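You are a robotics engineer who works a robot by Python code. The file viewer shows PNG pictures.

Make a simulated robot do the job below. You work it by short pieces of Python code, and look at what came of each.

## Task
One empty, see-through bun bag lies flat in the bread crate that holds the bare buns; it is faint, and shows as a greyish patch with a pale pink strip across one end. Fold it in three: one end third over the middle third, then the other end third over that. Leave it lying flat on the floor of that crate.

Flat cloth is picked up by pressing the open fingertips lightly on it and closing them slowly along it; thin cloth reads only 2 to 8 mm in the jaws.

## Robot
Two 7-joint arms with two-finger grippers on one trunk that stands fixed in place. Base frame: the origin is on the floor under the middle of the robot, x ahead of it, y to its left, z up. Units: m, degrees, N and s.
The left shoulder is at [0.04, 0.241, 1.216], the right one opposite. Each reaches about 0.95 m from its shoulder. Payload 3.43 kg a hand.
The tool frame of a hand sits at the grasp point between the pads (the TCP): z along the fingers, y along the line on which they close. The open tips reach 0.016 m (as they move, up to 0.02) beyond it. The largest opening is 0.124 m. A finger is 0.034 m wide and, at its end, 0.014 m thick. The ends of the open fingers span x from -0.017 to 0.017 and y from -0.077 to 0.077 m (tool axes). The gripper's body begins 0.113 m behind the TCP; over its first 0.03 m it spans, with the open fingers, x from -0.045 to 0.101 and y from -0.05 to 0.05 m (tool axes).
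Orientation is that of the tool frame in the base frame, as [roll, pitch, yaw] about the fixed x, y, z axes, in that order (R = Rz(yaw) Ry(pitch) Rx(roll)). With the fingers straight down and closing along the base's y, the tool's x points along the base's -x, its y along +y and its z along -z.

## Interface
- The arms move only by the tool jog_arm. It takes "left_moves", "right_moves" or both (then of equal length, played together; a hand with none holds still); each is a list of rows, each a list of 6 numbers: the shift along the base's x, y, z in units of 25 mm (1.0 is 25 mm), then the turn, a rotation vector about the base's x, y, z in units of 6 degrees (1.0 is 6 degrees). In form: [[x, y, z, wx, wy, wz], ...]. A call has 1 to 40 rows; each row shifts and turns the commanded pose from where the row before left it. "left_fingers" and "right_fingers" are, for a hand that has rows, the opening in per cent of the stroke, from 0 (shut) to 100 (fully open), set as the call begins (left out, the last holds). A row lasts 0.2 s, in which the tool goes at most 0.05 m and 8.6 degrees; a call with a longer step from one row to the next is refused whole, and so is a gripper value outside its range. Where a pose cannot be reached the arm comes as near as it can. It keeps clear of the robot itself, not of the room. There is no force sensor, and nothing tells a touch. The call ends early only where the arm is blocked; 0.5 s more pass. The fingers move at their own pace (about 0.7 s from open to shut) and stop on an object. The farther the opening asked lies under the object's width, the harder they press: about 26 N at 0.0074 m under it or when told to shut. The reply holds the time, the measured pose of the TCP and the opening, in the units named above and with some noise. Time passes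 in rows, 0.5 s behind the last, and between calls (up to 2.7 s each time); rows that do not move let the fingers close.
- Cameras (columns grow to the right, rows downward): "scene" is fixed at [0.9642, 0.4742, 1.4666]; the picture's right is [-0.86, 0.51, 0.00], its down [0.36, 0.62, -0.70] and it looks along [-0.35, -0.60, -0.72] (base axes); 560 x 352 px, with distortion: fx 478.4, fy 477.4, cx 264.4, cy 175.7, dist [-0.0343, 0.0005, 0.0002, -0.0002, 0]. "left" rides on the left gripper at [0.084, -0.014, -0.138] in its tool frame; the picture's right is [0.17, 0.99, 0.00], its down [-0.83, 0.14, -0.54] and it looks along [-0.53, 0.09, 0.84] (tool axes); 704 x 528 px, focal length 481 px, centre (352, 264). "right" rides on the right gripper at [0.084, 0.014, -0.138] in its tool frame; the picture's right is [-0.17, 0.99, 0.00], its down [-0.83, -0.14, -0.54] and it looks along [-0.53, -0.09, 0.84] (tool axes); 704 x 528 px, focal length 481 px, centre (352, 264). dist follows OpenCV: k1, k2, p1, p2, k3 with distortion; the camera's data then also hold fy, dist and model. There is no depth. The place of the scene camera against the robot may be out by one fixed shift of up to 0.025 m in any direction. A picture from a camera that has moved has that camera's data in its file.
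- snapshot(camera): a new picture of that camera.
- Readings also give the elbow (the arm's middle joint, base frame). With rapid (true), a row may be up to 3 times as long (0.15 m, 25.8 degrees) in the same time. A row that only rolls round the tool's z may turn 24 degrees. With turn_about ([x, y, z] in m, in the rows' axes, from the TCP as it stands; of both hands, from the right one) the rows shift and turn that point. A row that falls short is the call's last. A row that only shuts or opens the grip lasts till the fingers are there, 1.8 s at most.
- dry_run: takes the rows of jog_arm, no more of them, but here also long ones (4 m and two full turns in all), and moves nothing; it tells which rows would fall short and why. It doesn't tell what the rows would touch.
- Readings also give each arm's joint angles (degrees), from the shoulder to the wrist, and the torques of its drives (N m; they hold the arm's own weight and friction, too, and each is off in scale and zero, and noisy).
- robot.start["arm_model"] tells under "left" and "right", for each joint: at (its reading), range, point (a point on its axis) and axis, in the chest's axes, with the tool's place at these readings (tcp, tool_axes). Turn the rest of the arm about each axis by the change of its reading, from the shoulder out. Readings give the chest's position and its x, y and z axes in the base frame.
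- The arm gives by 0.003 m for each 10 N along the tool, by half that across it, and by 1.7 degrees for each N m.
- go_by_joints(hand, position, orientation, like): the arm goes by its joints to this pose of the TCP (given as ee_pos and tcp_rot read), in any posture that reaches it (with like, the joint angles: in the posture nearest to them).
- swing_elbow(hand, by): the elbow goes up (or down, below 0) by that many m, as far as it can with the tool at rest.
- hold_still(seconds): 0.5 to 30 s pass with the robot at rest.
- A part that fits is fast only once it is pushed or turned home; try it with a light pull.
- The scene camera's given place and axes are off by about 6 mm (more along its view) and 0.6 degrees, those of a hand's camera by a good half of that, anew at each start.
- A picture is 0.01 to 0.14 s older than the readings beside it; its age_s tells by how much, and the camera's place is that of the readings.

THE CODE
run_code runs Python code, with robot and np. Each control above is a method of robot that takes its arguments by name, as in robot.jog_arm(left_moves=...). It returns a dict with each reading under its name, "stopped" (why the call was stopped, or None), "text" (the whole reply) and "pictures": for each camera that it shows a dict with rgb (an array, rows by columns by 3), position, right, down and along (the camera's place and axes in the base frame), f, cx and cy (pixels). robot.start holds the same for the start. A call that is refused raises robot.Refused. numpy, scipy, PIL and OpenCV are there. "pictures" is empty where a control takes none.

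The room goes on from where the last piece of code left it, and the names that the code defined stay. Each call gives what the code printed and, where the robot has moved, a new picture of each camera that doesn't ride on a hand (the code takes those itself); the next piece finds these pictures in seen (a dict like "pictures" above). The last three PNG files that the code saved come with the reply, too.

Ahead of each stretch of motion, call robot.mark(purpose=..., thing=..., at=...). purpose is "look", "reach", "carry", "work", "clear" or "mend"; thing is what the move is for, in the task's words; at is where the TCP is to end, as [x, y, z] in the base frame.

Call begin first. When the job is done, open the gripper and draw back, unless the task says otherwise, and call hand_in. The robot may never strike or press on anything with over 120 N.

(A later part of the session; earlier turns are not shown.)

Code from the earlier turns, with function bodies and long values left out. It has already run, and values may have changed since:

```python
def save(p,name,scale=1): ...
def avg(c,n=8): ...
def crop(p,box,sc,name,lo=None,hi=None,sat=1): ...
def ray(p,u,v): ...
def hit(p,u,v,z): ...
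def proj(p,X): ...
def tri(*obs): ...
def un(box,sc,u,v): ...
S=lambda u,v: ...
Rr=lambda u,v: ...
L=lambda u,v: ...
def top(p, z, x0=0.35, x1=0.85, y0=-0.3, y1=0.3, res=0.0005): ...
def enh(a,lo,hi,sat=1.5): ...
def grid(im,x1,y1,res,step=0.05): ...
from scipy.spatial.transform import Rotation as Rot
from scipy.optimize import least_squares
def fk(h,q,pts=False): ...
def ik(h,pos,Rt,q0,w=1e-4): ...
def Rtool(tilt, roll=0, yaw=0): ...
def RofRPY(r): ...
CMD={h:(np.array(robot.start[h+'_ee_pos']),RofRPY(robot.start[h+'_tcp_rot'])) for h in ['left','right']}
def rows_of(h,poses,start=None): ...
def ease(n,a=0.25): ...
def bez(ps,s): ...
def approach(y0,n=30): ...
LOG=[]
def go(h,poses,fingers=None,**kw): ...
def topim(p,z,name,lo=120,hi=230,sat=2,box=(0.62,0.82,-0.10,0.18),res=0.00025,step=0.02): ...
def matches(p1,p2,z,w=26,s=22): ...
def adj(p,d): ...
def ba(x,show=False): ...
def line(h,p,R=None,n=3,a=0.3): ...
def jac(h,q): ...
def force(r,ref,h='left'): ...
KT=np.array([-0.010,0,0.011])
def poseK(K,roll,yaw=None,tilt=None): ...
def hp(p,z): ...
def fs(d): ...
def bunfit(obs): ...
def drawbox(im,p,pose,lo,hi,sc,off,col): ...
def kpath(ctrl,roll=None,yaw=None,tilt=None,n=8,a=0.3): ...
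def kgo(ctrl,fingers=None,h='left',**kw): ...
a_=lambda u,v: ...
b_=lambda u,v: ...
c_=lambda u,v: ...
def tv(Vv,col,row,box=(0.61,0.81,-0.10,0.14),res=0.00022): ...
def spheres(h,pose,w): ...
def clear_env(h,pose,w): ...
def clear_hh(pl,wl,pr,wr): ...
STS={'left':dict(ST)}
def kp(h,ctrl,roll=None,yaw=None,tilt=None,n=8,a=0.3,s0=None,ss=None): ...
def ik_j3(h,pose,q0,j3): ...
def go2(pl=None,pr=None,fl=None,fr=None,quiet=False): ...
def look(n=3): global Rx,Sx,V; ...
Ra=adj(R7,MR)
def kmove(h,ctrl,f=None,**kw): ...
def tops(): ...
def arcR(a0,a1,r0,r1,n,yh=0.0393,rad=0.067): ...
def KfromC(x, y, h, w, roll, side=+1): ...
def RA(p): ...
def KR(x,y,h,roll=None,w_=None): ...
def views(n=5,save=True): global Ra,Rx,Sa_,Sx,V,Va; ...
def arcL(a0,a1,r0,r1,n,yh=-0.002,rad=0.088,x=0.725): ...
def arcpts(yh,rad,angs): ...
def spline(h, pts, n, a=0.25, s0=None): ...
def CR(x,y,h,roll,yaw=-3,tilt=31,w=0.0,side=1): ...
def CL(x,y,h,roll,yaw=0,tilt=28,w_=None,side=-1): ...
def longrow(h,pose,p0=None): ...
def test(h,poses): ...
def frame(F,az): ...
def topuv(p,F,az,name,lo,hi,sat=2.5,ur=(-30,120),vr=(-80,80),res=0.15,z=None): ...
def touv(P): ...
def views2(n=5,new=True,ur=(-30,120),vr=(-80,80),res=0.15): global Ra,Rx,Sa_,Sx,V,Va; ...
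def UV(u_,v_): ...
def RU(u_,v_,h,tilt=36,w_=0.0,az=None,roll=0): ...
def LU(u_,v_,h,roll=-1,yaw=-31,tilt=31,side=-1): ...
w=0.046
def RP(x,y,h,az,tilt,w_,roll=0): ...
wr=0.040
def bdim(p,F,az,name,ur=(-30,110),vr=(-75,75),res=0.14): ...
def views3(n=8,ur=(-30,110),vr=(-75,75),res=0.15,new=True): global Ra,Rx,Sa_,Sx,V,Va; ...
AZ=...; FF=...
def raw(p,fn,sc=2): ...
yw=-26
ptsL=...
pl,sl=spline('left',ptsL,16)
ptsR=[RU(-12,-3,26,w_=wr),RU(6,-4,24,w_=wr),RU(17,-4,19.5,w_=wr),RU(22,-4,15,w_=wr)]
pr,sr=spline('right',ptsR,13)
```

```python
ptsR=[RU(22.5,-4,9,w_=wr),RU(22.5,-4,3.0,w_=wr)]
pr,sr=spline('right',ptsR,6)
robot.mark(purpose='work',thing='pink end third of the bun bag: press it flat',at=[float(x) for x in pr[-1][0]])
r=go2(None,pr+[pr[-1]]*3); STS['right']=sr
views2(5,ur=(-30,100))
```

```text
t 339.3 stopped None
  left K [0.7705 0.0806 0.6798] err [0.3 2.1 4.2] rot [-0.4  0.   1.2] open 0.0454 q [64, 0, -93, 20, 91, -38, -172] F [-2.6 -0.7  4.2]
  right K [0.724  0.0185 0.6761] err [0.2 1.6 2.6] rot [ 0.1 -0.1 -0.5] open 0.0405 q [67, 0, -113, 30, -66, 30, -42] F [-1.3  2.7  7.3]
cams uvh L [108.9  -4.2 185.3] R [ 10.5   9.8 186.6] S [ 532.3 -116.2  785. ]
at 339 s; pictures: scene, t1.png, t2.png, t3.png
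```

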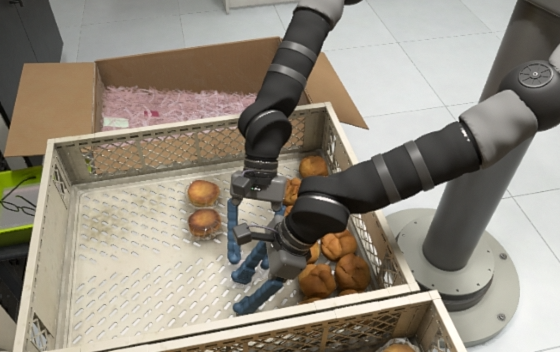

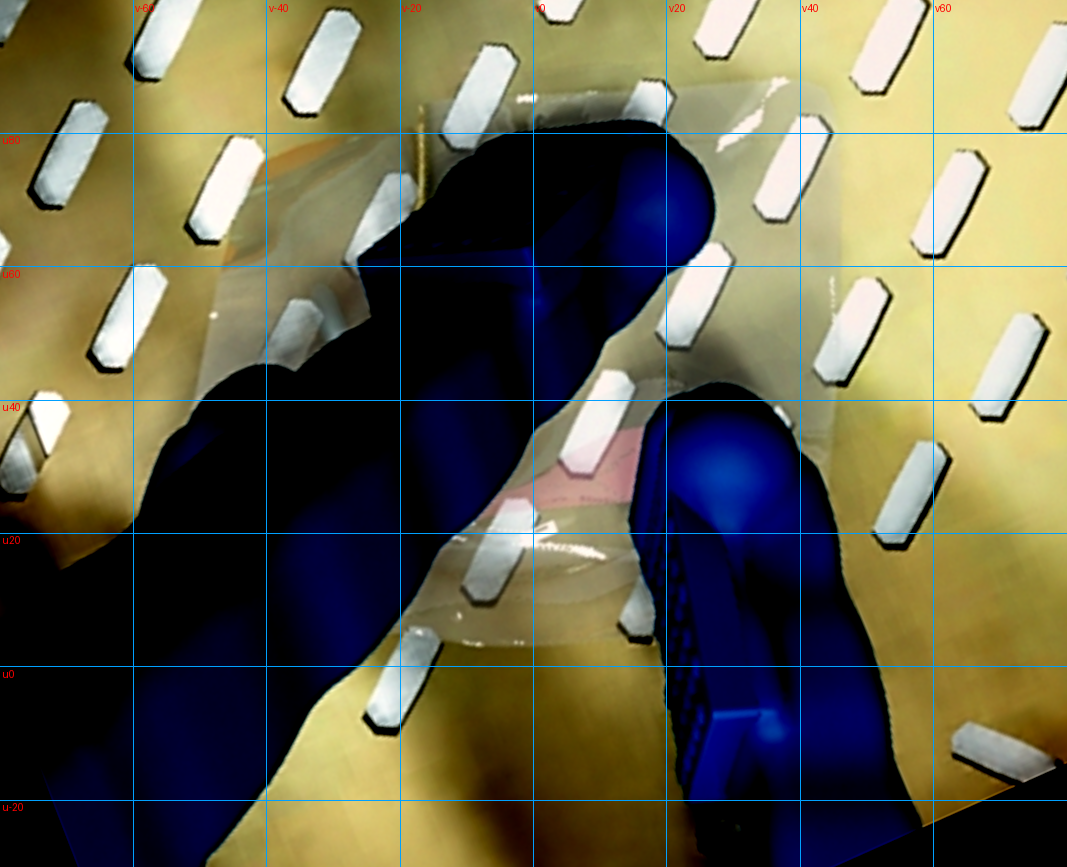

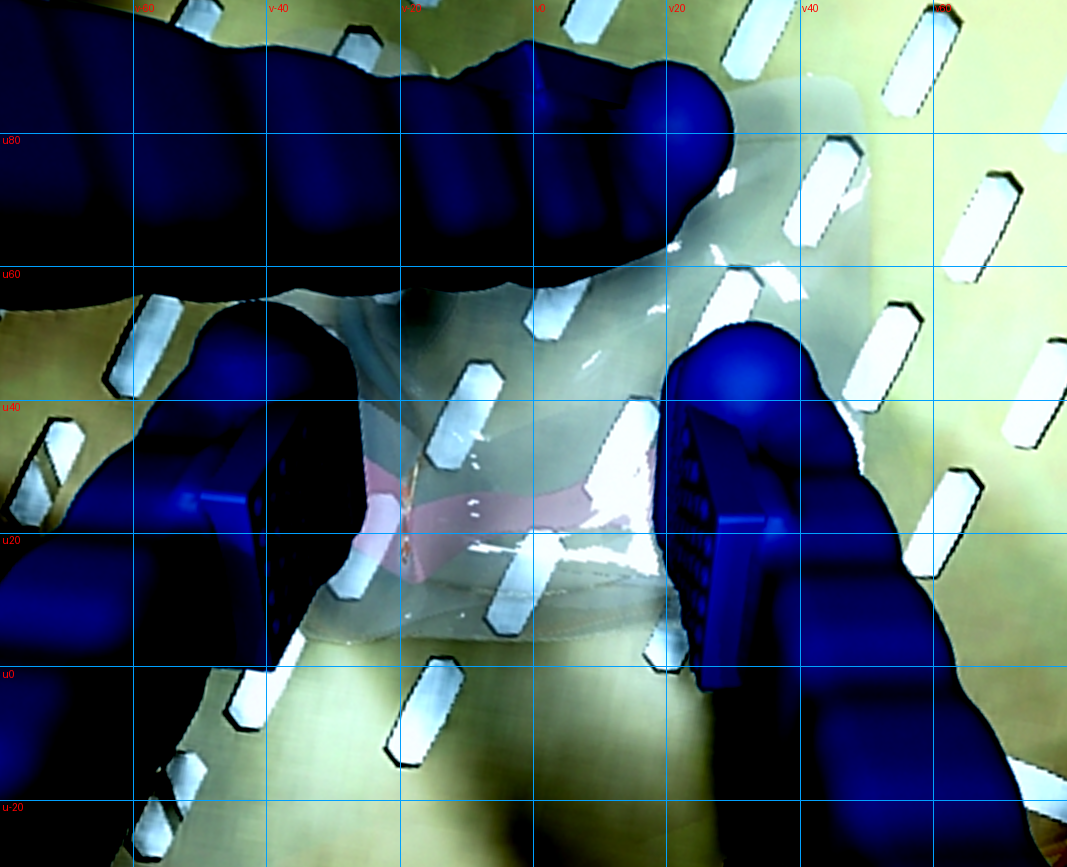

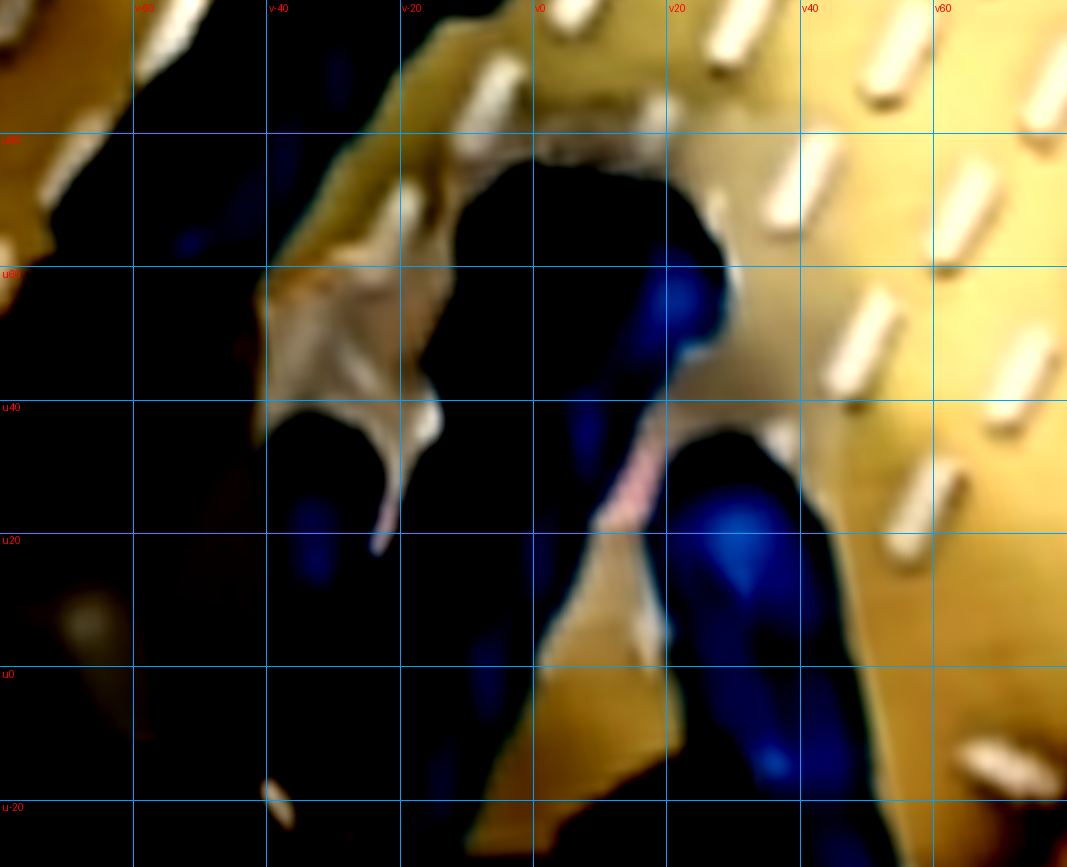

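```python
ptsL=[LU(72,0,20,roll=-2,yaw=yw),LU(92,0,38,roll=0,yaw=yw),LU(112,0,36,roll=0,yaw=yw)]
pl,sl=spline('left',ptsL,9)
print([clear_env('left',a,w)[:2] for a in pl]); print(robot.dry_run(left_moves=rows_of('left',pl))['text'])
pr,sr=spline('right',[RU(22.5,-4,5.0,w_=wr)],3)
robot.mark(purpose='clear',thing='plain end of the bun bag',at=[float(x) for x in pl[-1][0]])
r=go2(pl,pr); STS['left']=sl; STS['right']=sr
views2(5,ur=(-30,110))
```

```text
[(59, 41), (62, 39), (66, 37), (69, 30), (73, 21), (75, 12), (77, 4), (78, -2), (78, -5)]
left hand would fall short: row 6, 7, 8 (row 6: joint 7 at its end (1 is at the shoulder); short by 0.005 m and 0.0 degrees; no clear posture reaches the last pose from here)
t 341.1 stopped None
time_s: 341.1
left_ee_pos: [0.7841, 0.0958, 0.7263]
left_tcp_rot: [179.9, -30.8, -24.9]
left_opening: 0.0454
left_joint angles: [66.0, 4.1, -89.6, 24.6, 94.2, -43.1, -172.8]
left_joint torques: [23.22, -0.92, 5.75, 1.02, 0.04, 0.87, 0.01]
left_elbow: [0.3765, 0.2365, 1.0665]
left hand out of reach, approached as far as the arm can: row 6 (row 6: joint 7 at its end (1 is at the shoulder); short by 0.004 m and 0.0 degrees)
right_ee_pos: [0.7256, 0.0194, 0.691]
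right_tcp_rot: [-179.9, -36.0, 48.6]
right_opening: 0.0405
right_joint angles: [66.8, 0.1, -113.3, 29.3, -65.8, 29.7, -42.6]
right_joint torques: [23.62, 1.45, 1.64, -1.3, 0.01, -0.16, 0.17]
right_elbow: [0.3711, -0.2106, 1.0591]
left joints allow a turn about the tool's z of: [0.0, -340.0]
right joints allow a turn about the tool's z of: [230.0, -130.0]
chest position: [0.0004, -0.0003, 1.2158]
chest axes: [[1.0, 0.0, 0.0002], [0.0, 1.0, 0.0], [-0.0002, 0.0, 1.0]]
  left K [0.7814 0.097  0.7117] err [-15.2 -14.3   5.2] rot [0.  0.2 1. ] open 0.0454 q [66, 4, -90, 25, 94, -43, -173] F [-5.6  0.1  2.4]
  right K [0.7245 0.0182 0.6762] err [0.7 1.3 0.7] rot [ 0.1  0.1 -0.3] open 0.0405 q [67, 0, -113, 29, -66, 30, -43] F [-0.9  1.8  3.4]
cams uvh L [136.7  -5.9 217.9] R [ 12.6  10.6 186.5] S [ 532.3 -116.2  785. ]
at 341 s; pictures: scene, t1.png, t2.png, t3.png
```

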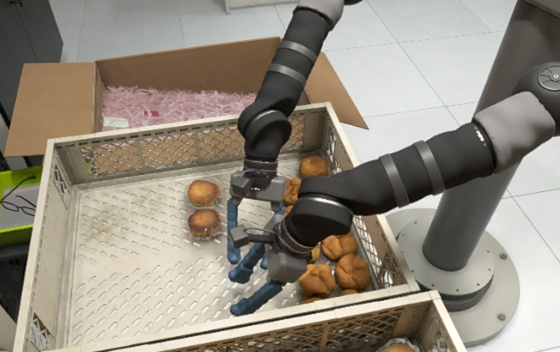

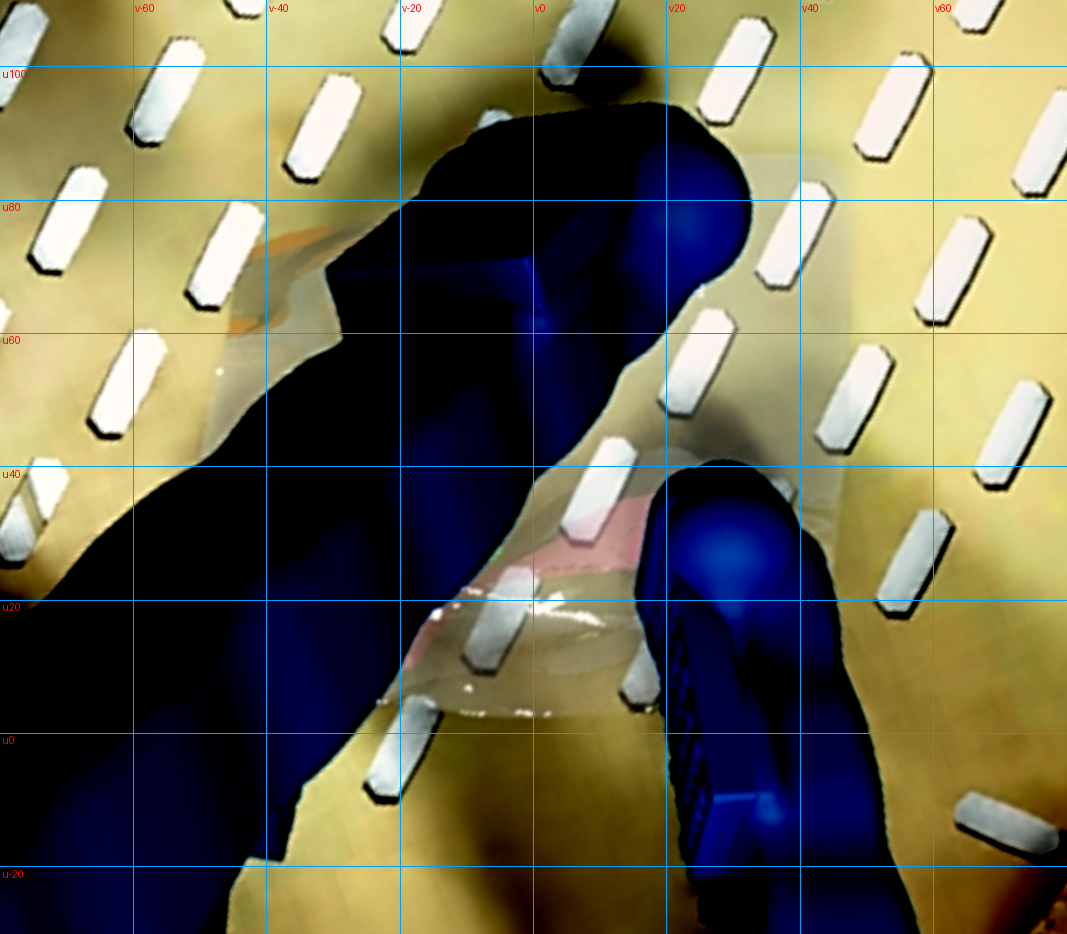

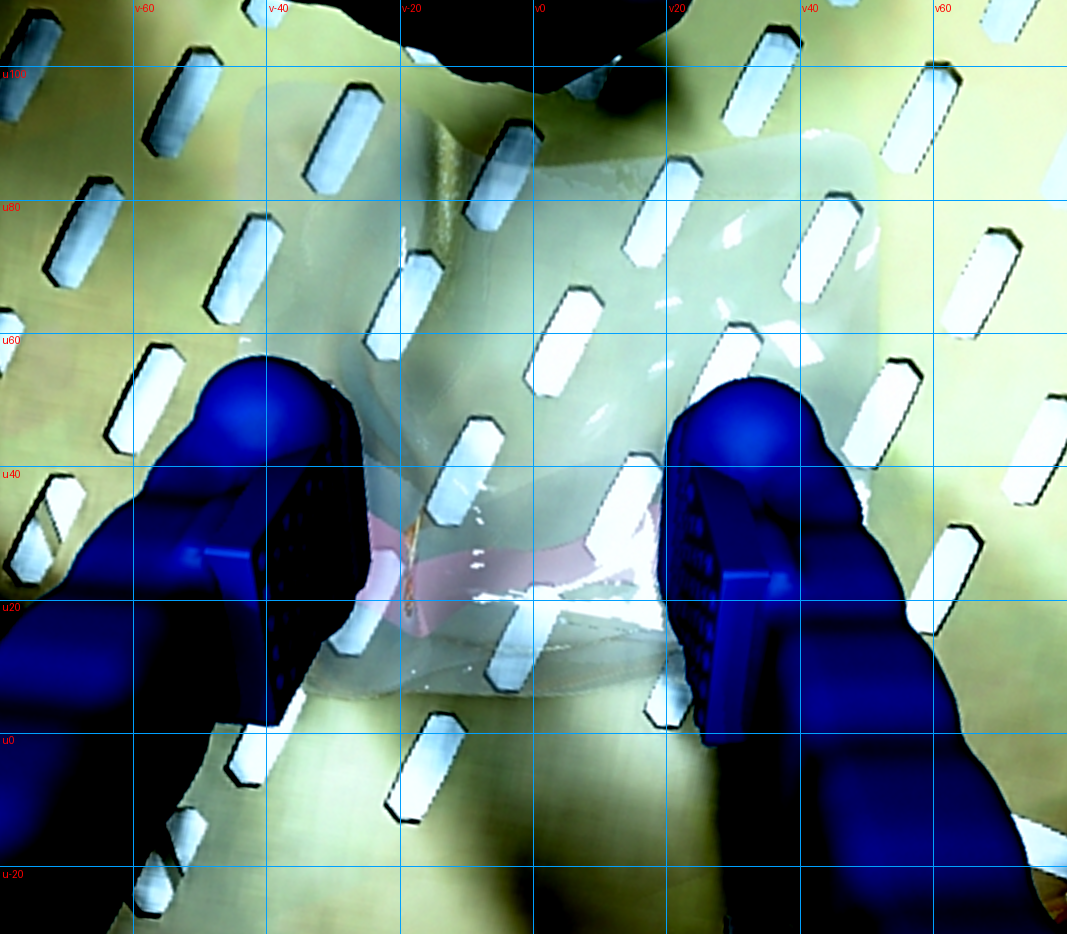

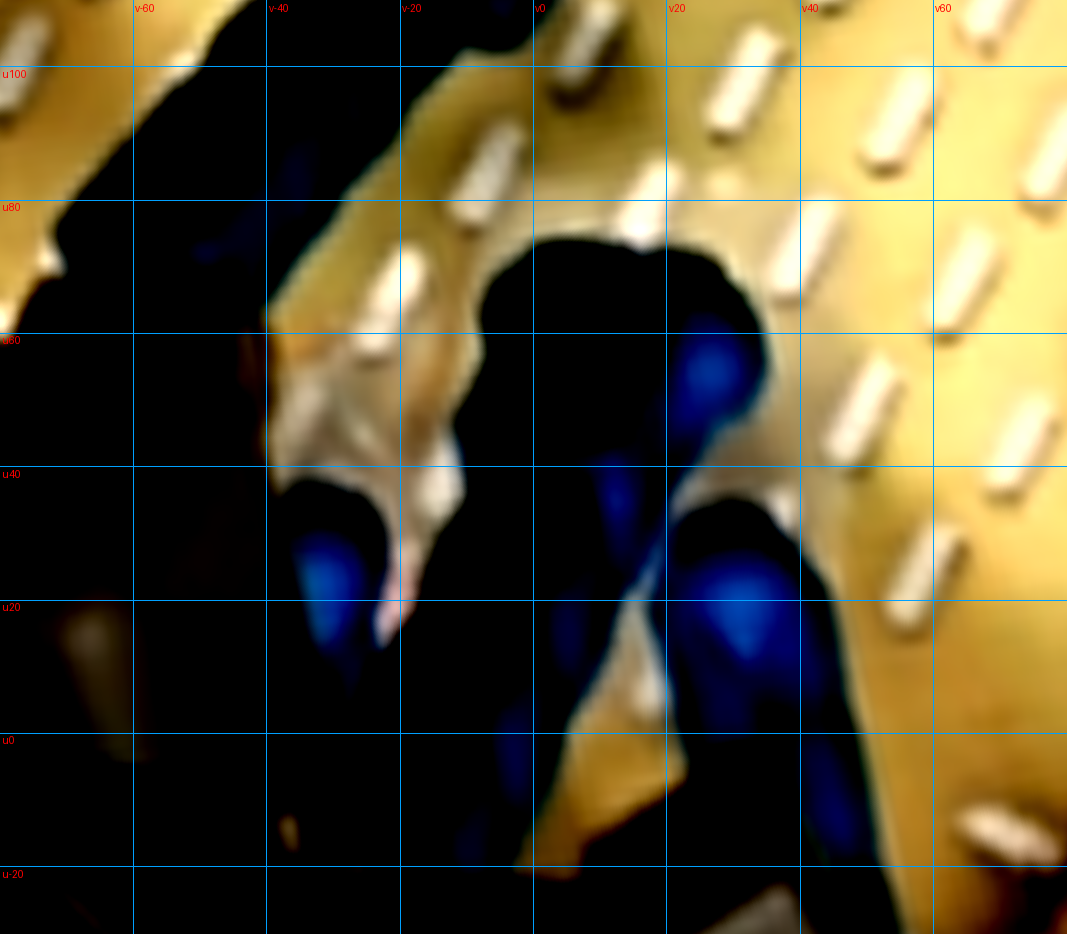

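```python
import types
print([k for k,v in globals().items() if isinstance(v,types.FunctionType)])
short=[i for i,x in enumerate(LOG) if 'short' in x['text'] or x['stopped']]
print(short,len(LOG))
for i in short[:-1]:
    print(i,LOG[i]['time_s'],[l for l in LOG[i]['text'].split('\n') if 'short' in l])
```

```text
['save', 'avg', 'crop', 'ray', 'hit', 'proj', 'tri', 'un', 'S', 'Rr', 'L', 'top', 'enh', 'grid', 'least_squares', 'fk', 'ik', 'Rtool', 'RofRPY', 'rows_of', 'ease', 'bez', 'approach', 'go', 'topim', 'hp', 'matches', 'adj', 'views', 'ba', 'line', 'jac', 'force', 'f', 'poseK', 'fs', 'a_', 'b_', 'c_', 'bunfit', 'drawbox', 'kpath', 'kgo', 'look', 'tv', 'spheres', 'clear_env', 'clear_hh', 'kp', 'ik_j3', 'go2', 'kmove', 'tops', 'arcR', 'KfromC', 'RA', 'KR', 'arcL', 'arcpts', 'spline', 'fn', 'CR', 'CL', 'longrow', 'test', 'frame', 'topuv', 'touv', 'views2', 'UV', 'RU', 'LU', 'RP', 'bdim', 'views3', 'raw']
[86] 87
at 341 s; pictures: none, as the robot has not moved
```

```python
def state_from(r,h,bias=(0,0,0)):
    p=np.array(r[h+'_ee_pos'])-np.array(bias); R=RofRPY(r[h+'_tcp_rot'])
    s=least_squares(lambda x: Rot.from_matrix(Rtool(x[2],x[0],x[1])@R.T).as_rotvec(),[STS[h]['roll'],STS[h]['yaw'],STS[h]['tilt']]).x
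    CMD[h]=(p,R); STS[h]=dict(K=p+R@KT,roll=s[0],yaw=s[1],tilt=s[2]); print(h,STS[h])
state_from(r,'left',(0,0.001,0.002))
def mv(ptsL=None,ptsR=None,n=10,fl=None,fr=None,hold=0,nL=None,nR=None,dry=False,minhh=3,minb=4,minw=5):
    global w,wr
    pl=pr=None
    if ptsL: pl,sl=spline('left',ptsL,nL or n)
    if ptsR: pr,sr=spline('right',ptsR,nR or n)
    N=max(len(pl or []),len(pr or []))+hold
    PL=(pl+[pl[-1]]*(N-len(pl))) if pl else None; PR=(pr+[pr[-1]]*(N-len(pr))) if pr else None
    wl2=w if fl is None else fl*0.00124; wr2=wr if fr is None else fr*0.00124
    ce=[];hh=[]
    for i in range(N):
        a=PL[i] if PL else CMD['left']; b=PR[i] if PR else CMD['right']
        wa=w if i<1 else wl2; wb=wr if i<1 else wr2
        ce.append(clear_env('left',a,wa)[:2]+clear_env('right',b,wb)[:2]); hh.append(clear_hh(a,wa,b,wb))
    ce=np.array(ce).min(0); a={}
    if PL: a['left_moves']=rows_of('left',PL)
    if PR: a['right_moves']=rows_of('right',PR)
    t=robot.dry_run(**a)['text']
    ok=('every row is in reach' in t) and 'short' not in t and min(hh)>=minhh and ce[0]>=minb and ce[2]>=minb and ce[1]>=minw and ce[3]>=minw
    print('clear bunL,wallL,bunR,wallR',ce,'hh',min(hh),'|',t,'| OK' if ok else '| NOT MOVED')
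    if dry or not ok: return None
    r=go2(PL,PR,fl,fr)
    if pl: STS['left']=sl
    if pr: STS['right']=sr
    w,wr=wl2,wr2
    return r
robot.mark(purpose='work',thing='pink end third of the bun bag: smooth it flat',at=[float(x) for x in CMD['right'][0]])
r=mv(None,[RU(22.5,-4,5.2,w_=wr)],n=2,hold=2,fr=45)
views2(5,ur=(-30,110))
```

```text
left {'K': array([0.78140966, 0.09602765, 0.70973103]), 'roll': np.float64(0.085895979139001), 'yaw': np.float64(-24.95120431220736), 'tilt': np.float64(30.800038379551694)}
clear bunL,wallL,bunR,wallR [ 73  16  15 120] hh 47 | every row is in reach | OK
t 342.4 stopped None
  left K [0.7814 0.0971 0.7116] err [0.  1.1 1.9] rot [-0.   0.   0.1] open 0.0454 q [66, 4, -90, 25, 94, -43, -173] F [-4.5 -0.2  1.3]
  right K [0.7246 0.0187 0.6765] err [0.7 1.8 0.8] rot [-0.1 -0.1  0.1] open 0.0547 q [67, 0, -113, 29, -66, 30, -44] F [-0.4  3.   5.3]
cams uvh L [136.6  -6.  217.8] R [ 12.5   9.1 186.9] S [ 532.3 -116.2  785. ]
at 342 s; pictures: scene, t1.png, t2.png, t3.png
```

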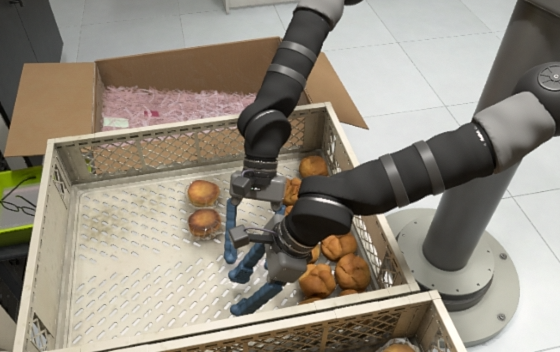

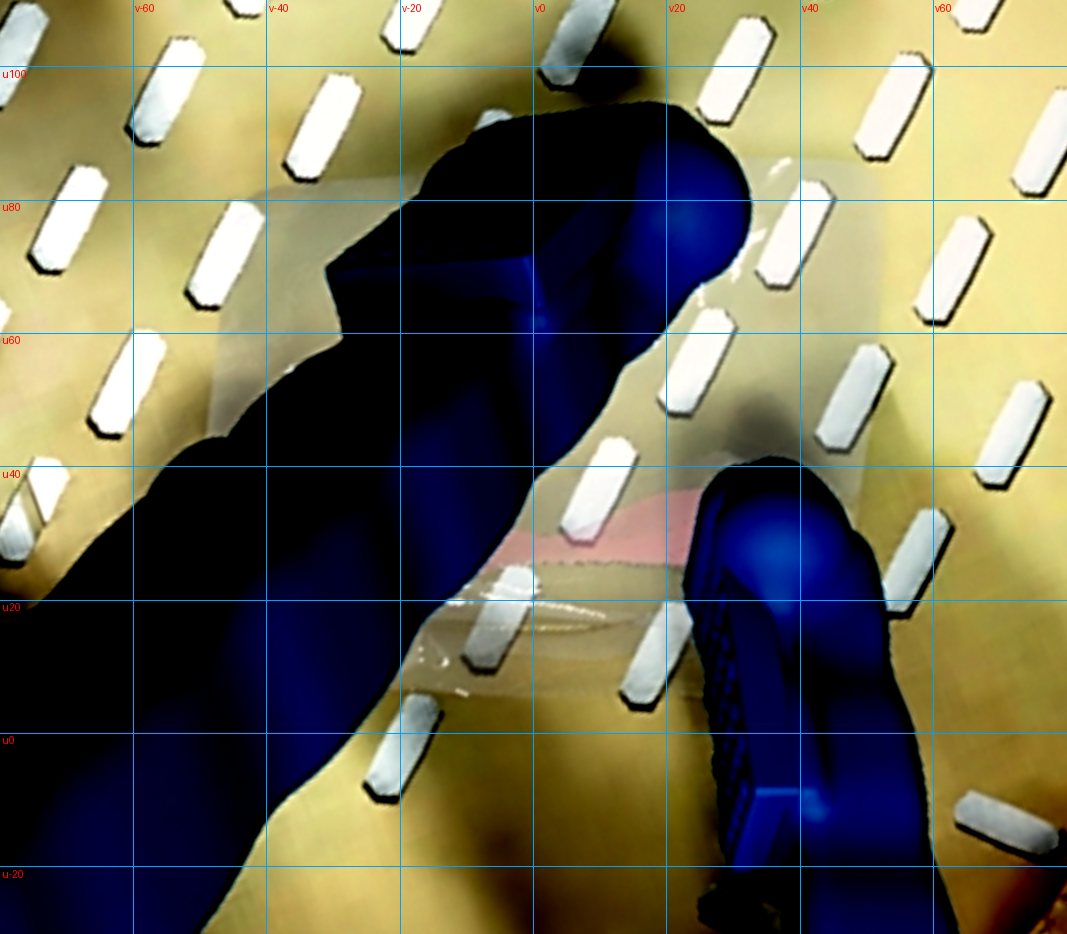

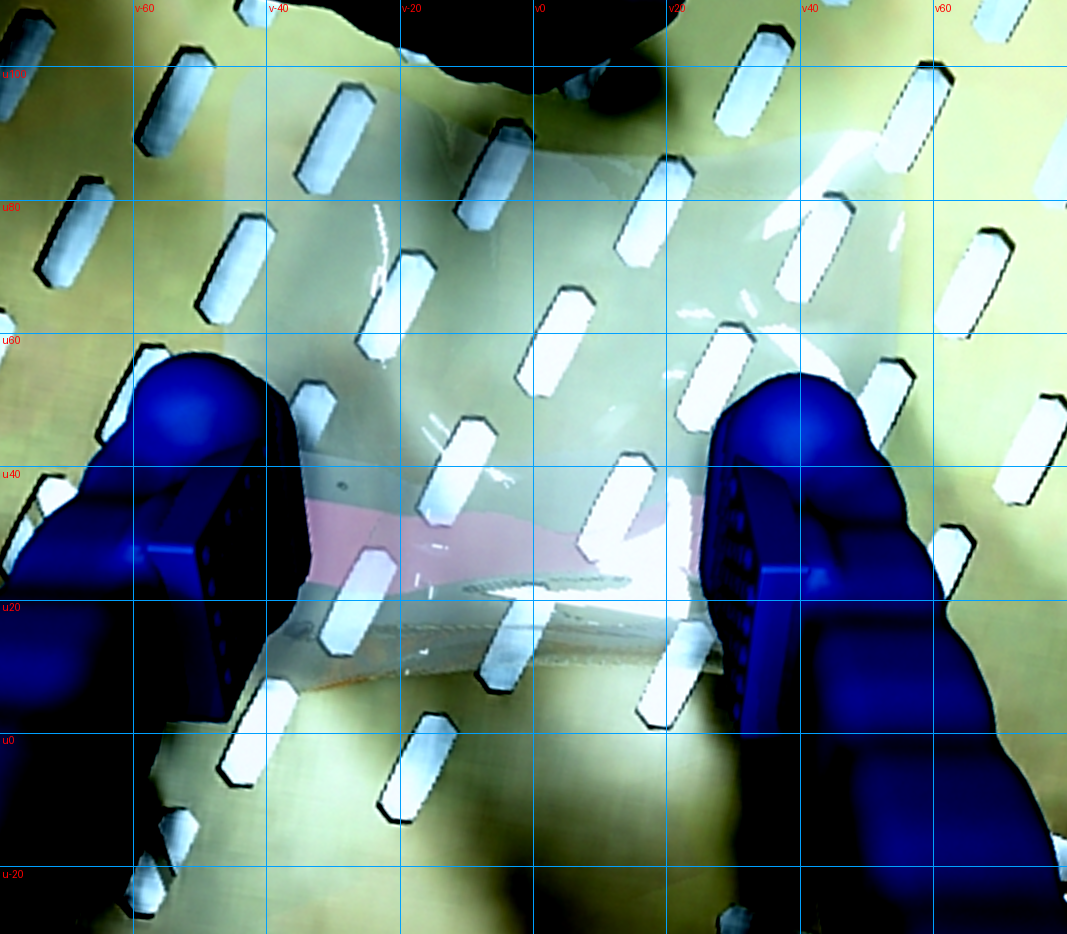

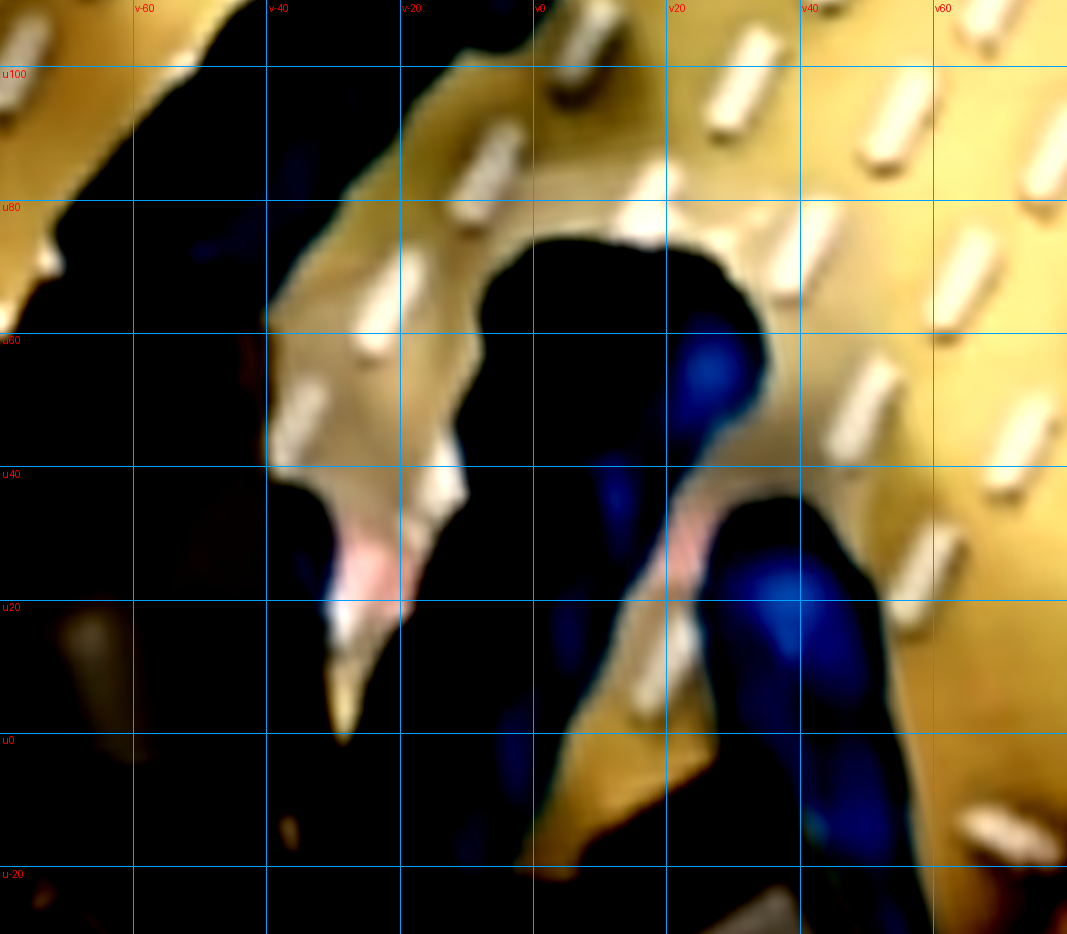

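```python
views3(12,ur=(-10,105),vr=(-60,65),res=0.12)
topuv(Ra,FF,AZ,'t3.png',120,230,sat=1.5,ur=(-5,55),vr=(-45,35),res=0.06)
```

```text
cams uvh L [136.6  -6.  217.8] R [ 12.5   9.1 186.9] S [ 532.3 -116.2  785. ]
at 342 s; pictures: t1.png, t2.png, t3.png
```

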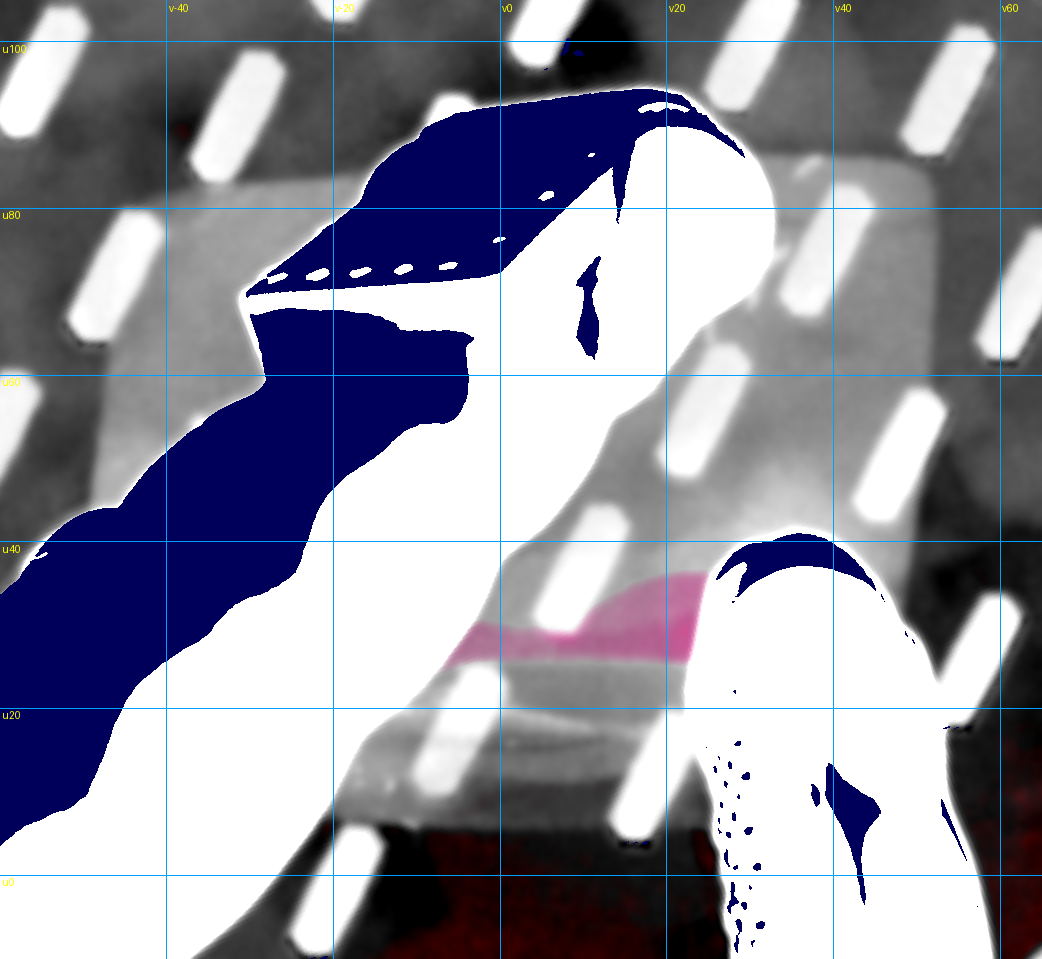

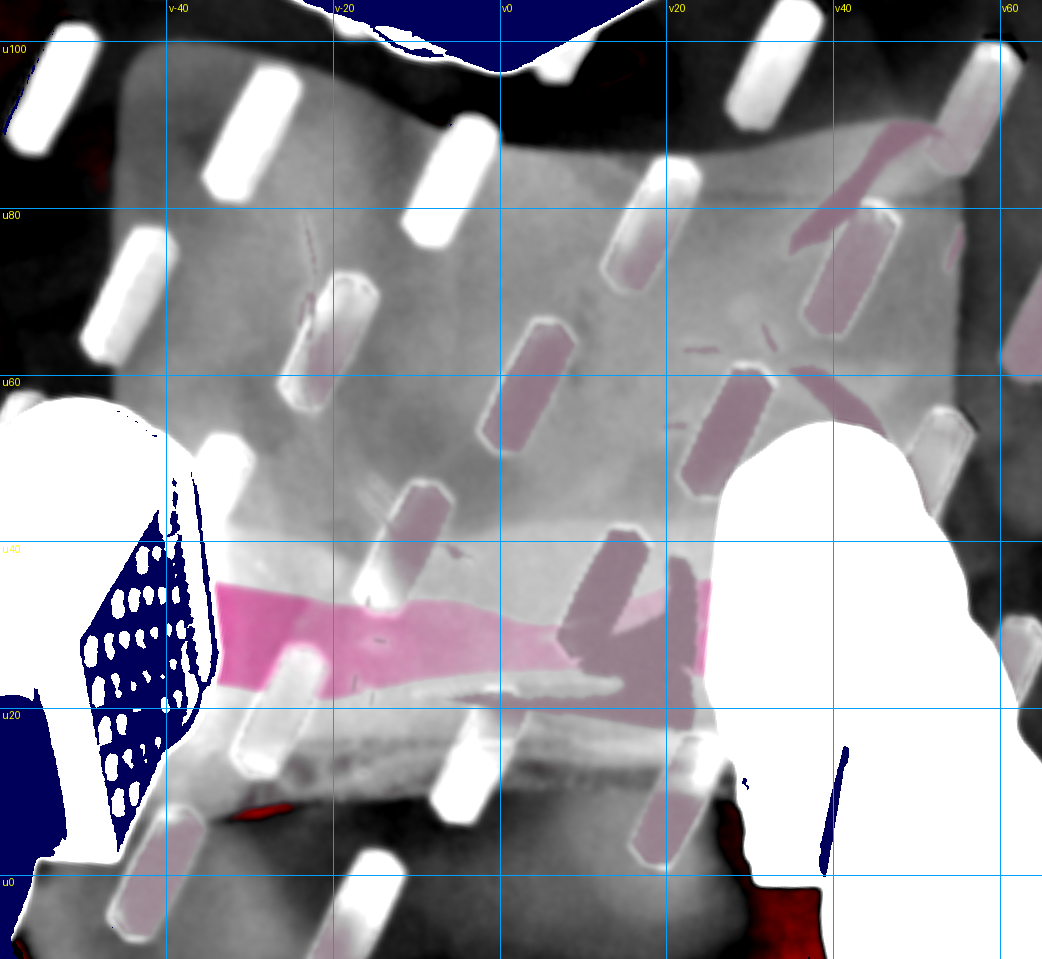

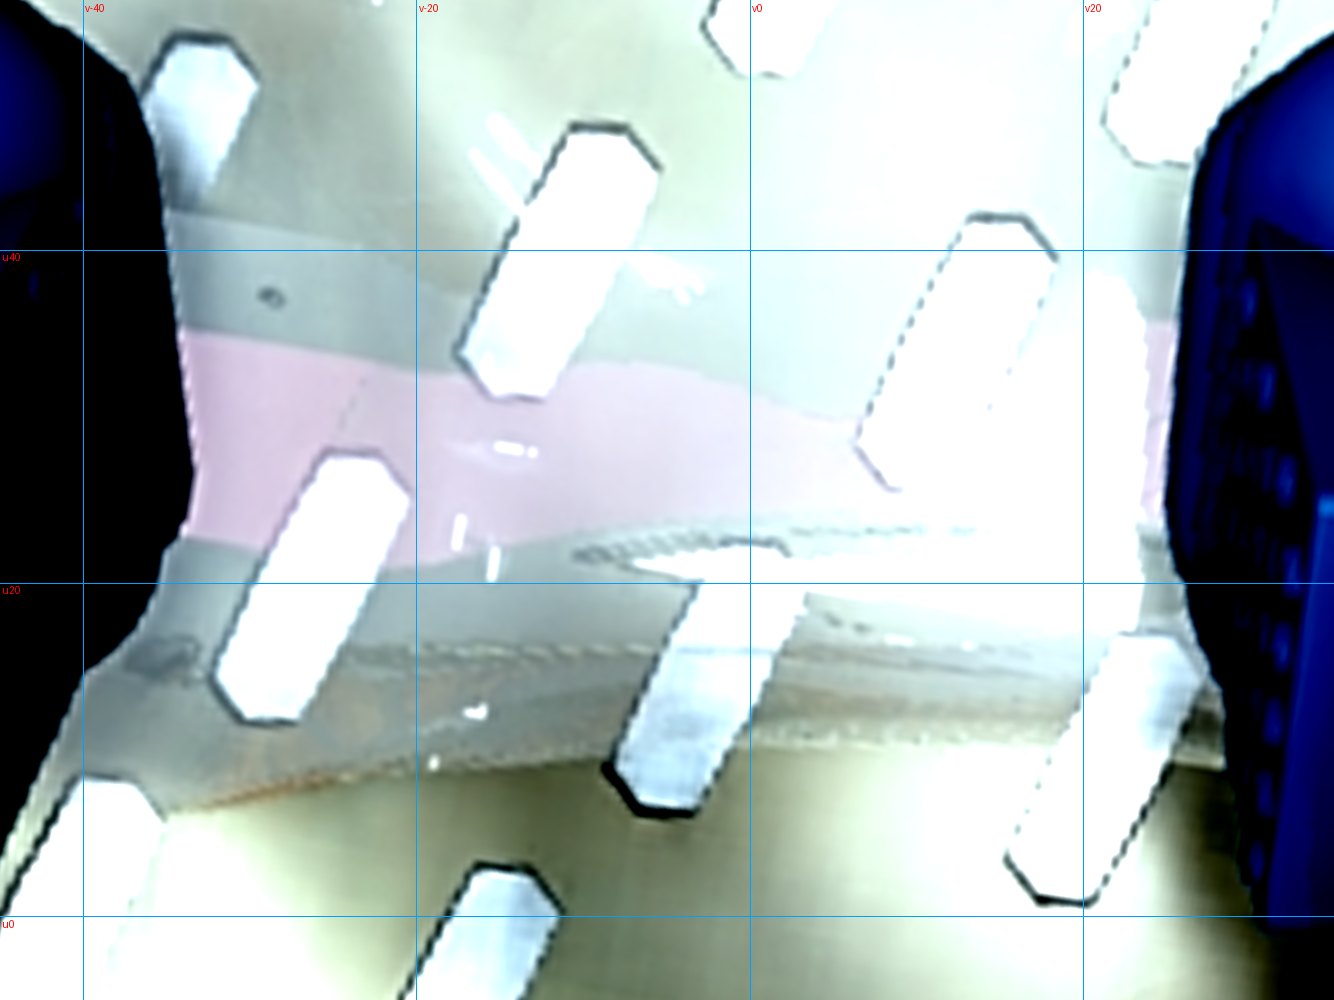

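```python
robot.mark(purpose='reach',thing='plain end of the bun bag (hold it)',at=[float(x) for x in poseK(LU(68,0,3.5,roll=-3,yaw=yw)[:3],-3,yw,31)[0]])
r=mv([LU(76,0,30,roll=-1,yaw=yw),LU(68,0,14,roll=-3,yaw=yw),LU(68,0,3.5,roll=-3,yaw=yw)],None,n=8)
if r:
    robot.mark(purpose='work',thing='first fold of the bun bag: stroke it back and flat',at=[float(x) for x in poseK(RU(6,1,11,w_=wr)[:3],0,49,36)[0]])
    r=mv(None,[RU(22,-3,12.5,w_=wr),RU(15,0,13,w_=wr),RU(6,1,12,w_=wr)],n=9)
views2(5,ur=(-30,110))
```

```text
clear bunL,wallL,bunR,wallR [ 58  18  15 120] hh 19 | every row is in reach | OK
t 344.6 stopped None
  left K [0.7687 0.0768 0.6784] err [-0.3 -0.3  2.8] rot [-0.2 -0.1 -0. ] open 0.0454 q [62, 0, -87, 21, 86, -40, -173] F [-3.4  0.3  5.8]
  right K [0.7246 0.0184 0.6765] err [0.7 1.5 0.8] rot [-0.1 -0.1  0.1] open 0.0547 q [67, 0, -113, 29, -66, 30, -44] F [-0.2  2.5  5.2]
clear bunL,wallL,bunR,wallR [ 58  43  15 121] hh 15 | every row is in reach | OK
t 346.9 stopped None
  left K [0.7688 0.0768 0.6784] err [-0.2 -0.3  2.8] rot [-0.3 -0.   0. ] open 0.0454 q [62, 0, -87, 21, 86, -40, -173] F [-3.6  0.5  6.3]
  right K [0.7172 0.0025 0.6827] err [-0.1  1.5  0.2] rot [ 0.1 -0.   0.2] open 0.0551 q [70, 5, -116, 39, -68, 26, -36] F [-0.   3.2 -2.6]
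cams uvh L [104.3  -2.5 185.8] R [ -4.9  14.  191. ] S [ 532.3 -116.2  785. ]
at 347 s; pictures: scene, t1.png, t2.png, t3.png
```

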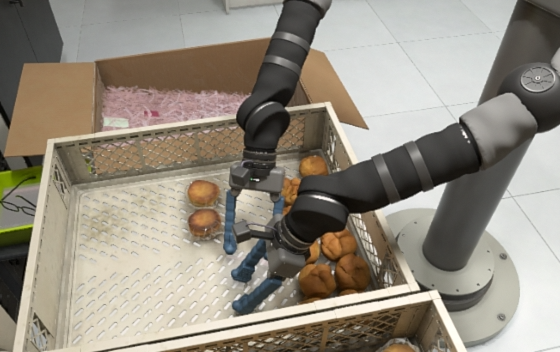

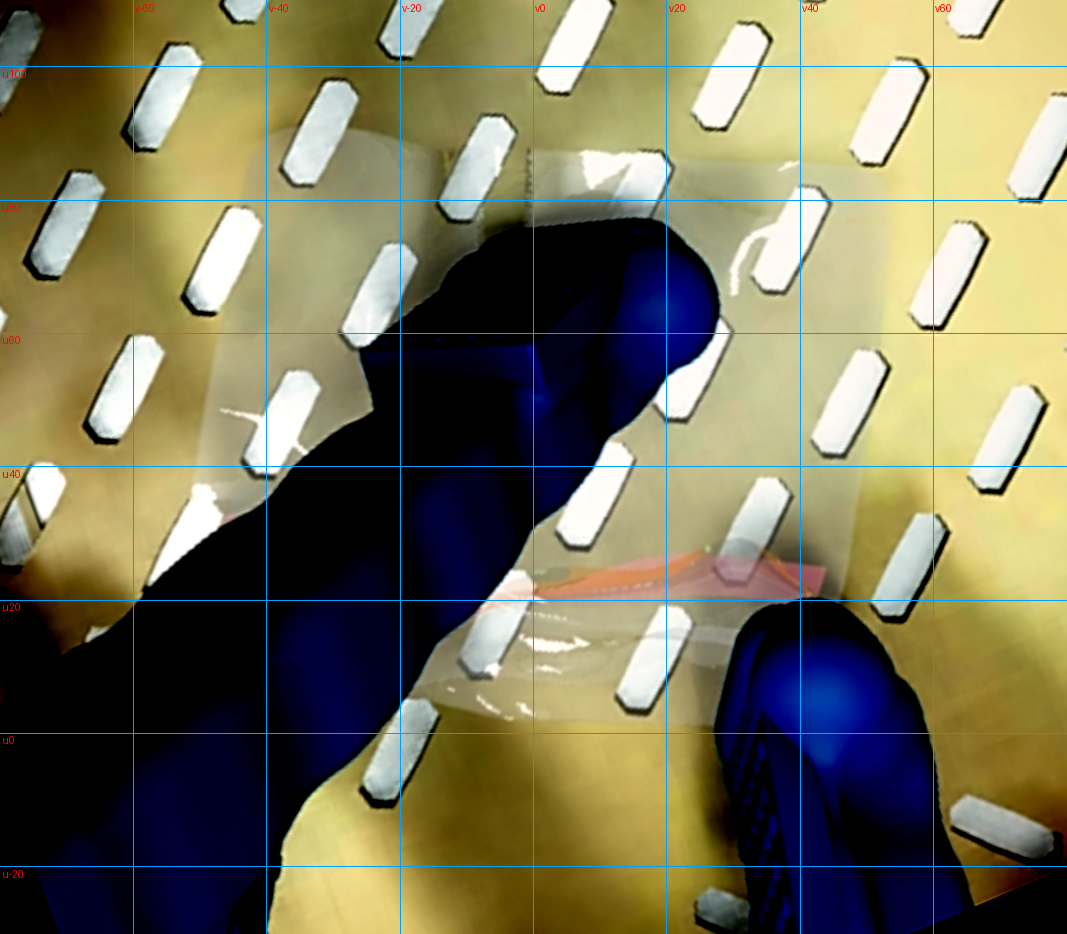

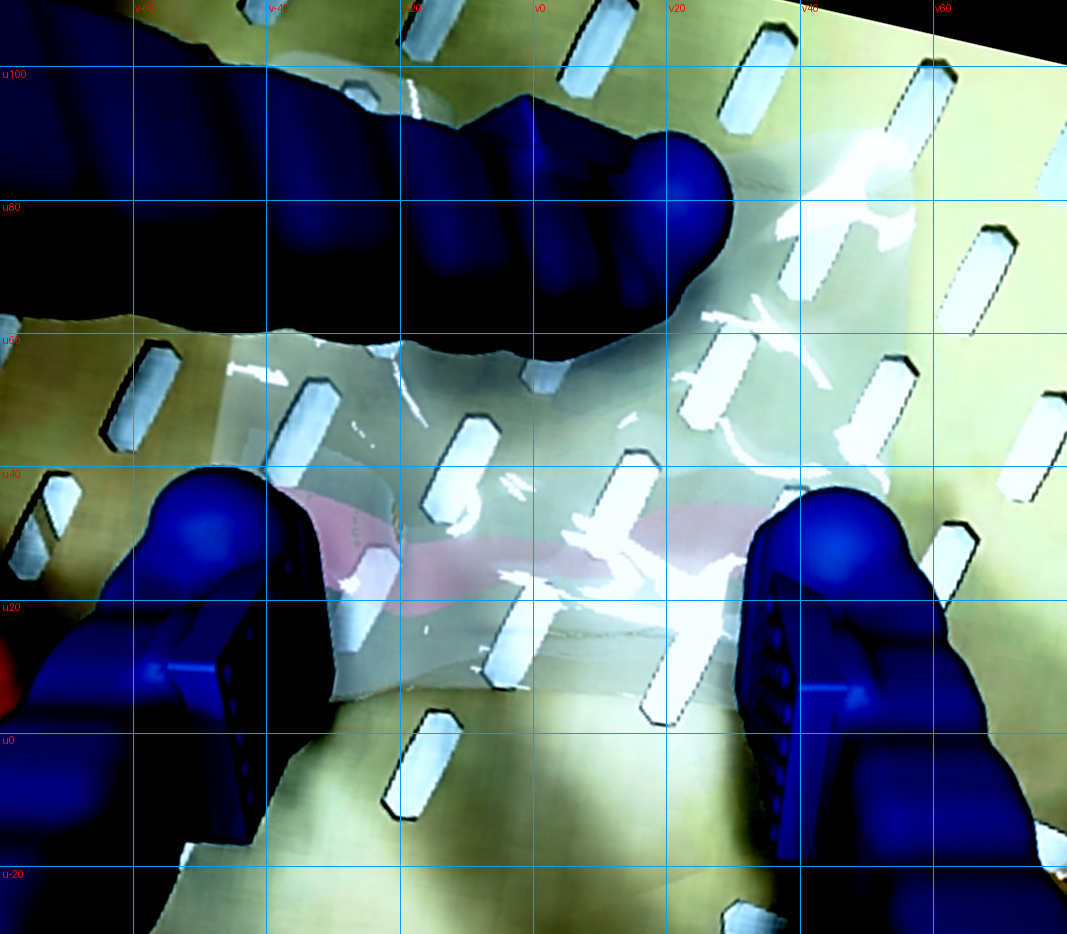

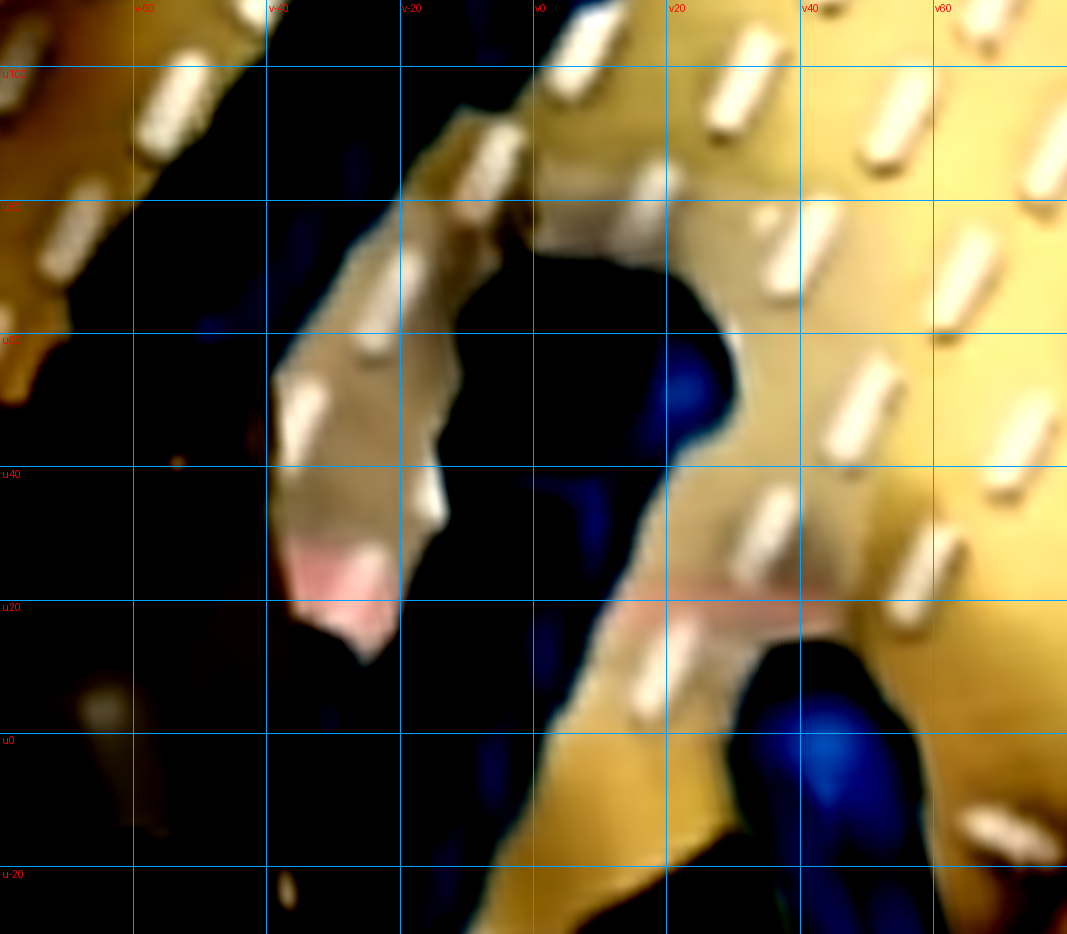

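```python
robot.mark(purpose='work',thing='first fold of the bun bag: press the crease',at=[float(x) for x in poseK(RU(10,1,3.5,w_=wr)[:3],0,49,36)[0]])
r=mv(None,[RU(9.5,1,9,w_=wr),RU(10,1,3.5,w_=wr)],n=5,hold=1)
views2(5,ur=(-30,110))
def PK(p): return poseK(p[:3],*p[3:])
for ww in (0.046,0.07,0.09,0.11):
    out=[]
    for (u_,v_,h_) in [(24,4,24),(30,4,18),(38,4,8),(40,-15,8),(40,22,8),(44,-36,8),(44,42,8)]:
        c=UV(u_,v_); p=PK(CL(c[0],c[1],h_,-2,-28,31,ww,-1)); out.append((clear_hh(p,ww,CMD['right'],wr),)+clear_env('left',p,ww)[:2])
    print(ww,out)
```

```text
clear bunL,wallL,bunR,wallR [ 58  43  17 120] hh 23 | every row is in reach | OK
t 348.2 stopped None
  left K [0.7687 0.0769 0.6784] err [-0.3 -0.2  2.8] rot [-0.2 -0.1  0.1] open 0.0454 q [62, 0, -87, 20, 86, -40, -173] F [-2.  -0.6  4.2]
  right K [0.7198 0.0046 0.6774] err [-0.2  0.5  3.4] rot [ 0.1 -0.1  0.1] open 0.0551 q [68, 4, -114, 35, -67, 28, -40] F [-3.9  0.9 10.1]
cams uvh L [104.1  -2.7 185.8] R [ -1.4  13.5 186.5] S [ 532.3 -116.2  785. ]
0.046 [(8, 57, 81), (7, 55, 76), (8, 52, 68), (1, 38, 60), (0, 62, 72), (-4, 25, 50), (-2, 53, 75)]
0.07 [(8, 57, 70), (7, 56, 64), (8, 53, 56), (2, 40, 48), (0, 62, 60), (-4, 27, 38), (-2, 53, 63)]
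0.09 [(8, 57, 51), (7, 56, 45), (8, 54, 37), (2, 41, 29), (0, 62, 41), (-4, 25, 19), (-2, 53, 44)]
0.11 [(8, 58, 31), (7, 57, 25), (8, 55, 18), (2, 41, 10), (0, 62, 21), (-4, 26, -1), (-2, 53, 24)]
at 348 s; pictures: scene, t1.png, t2.png, t3.png
```

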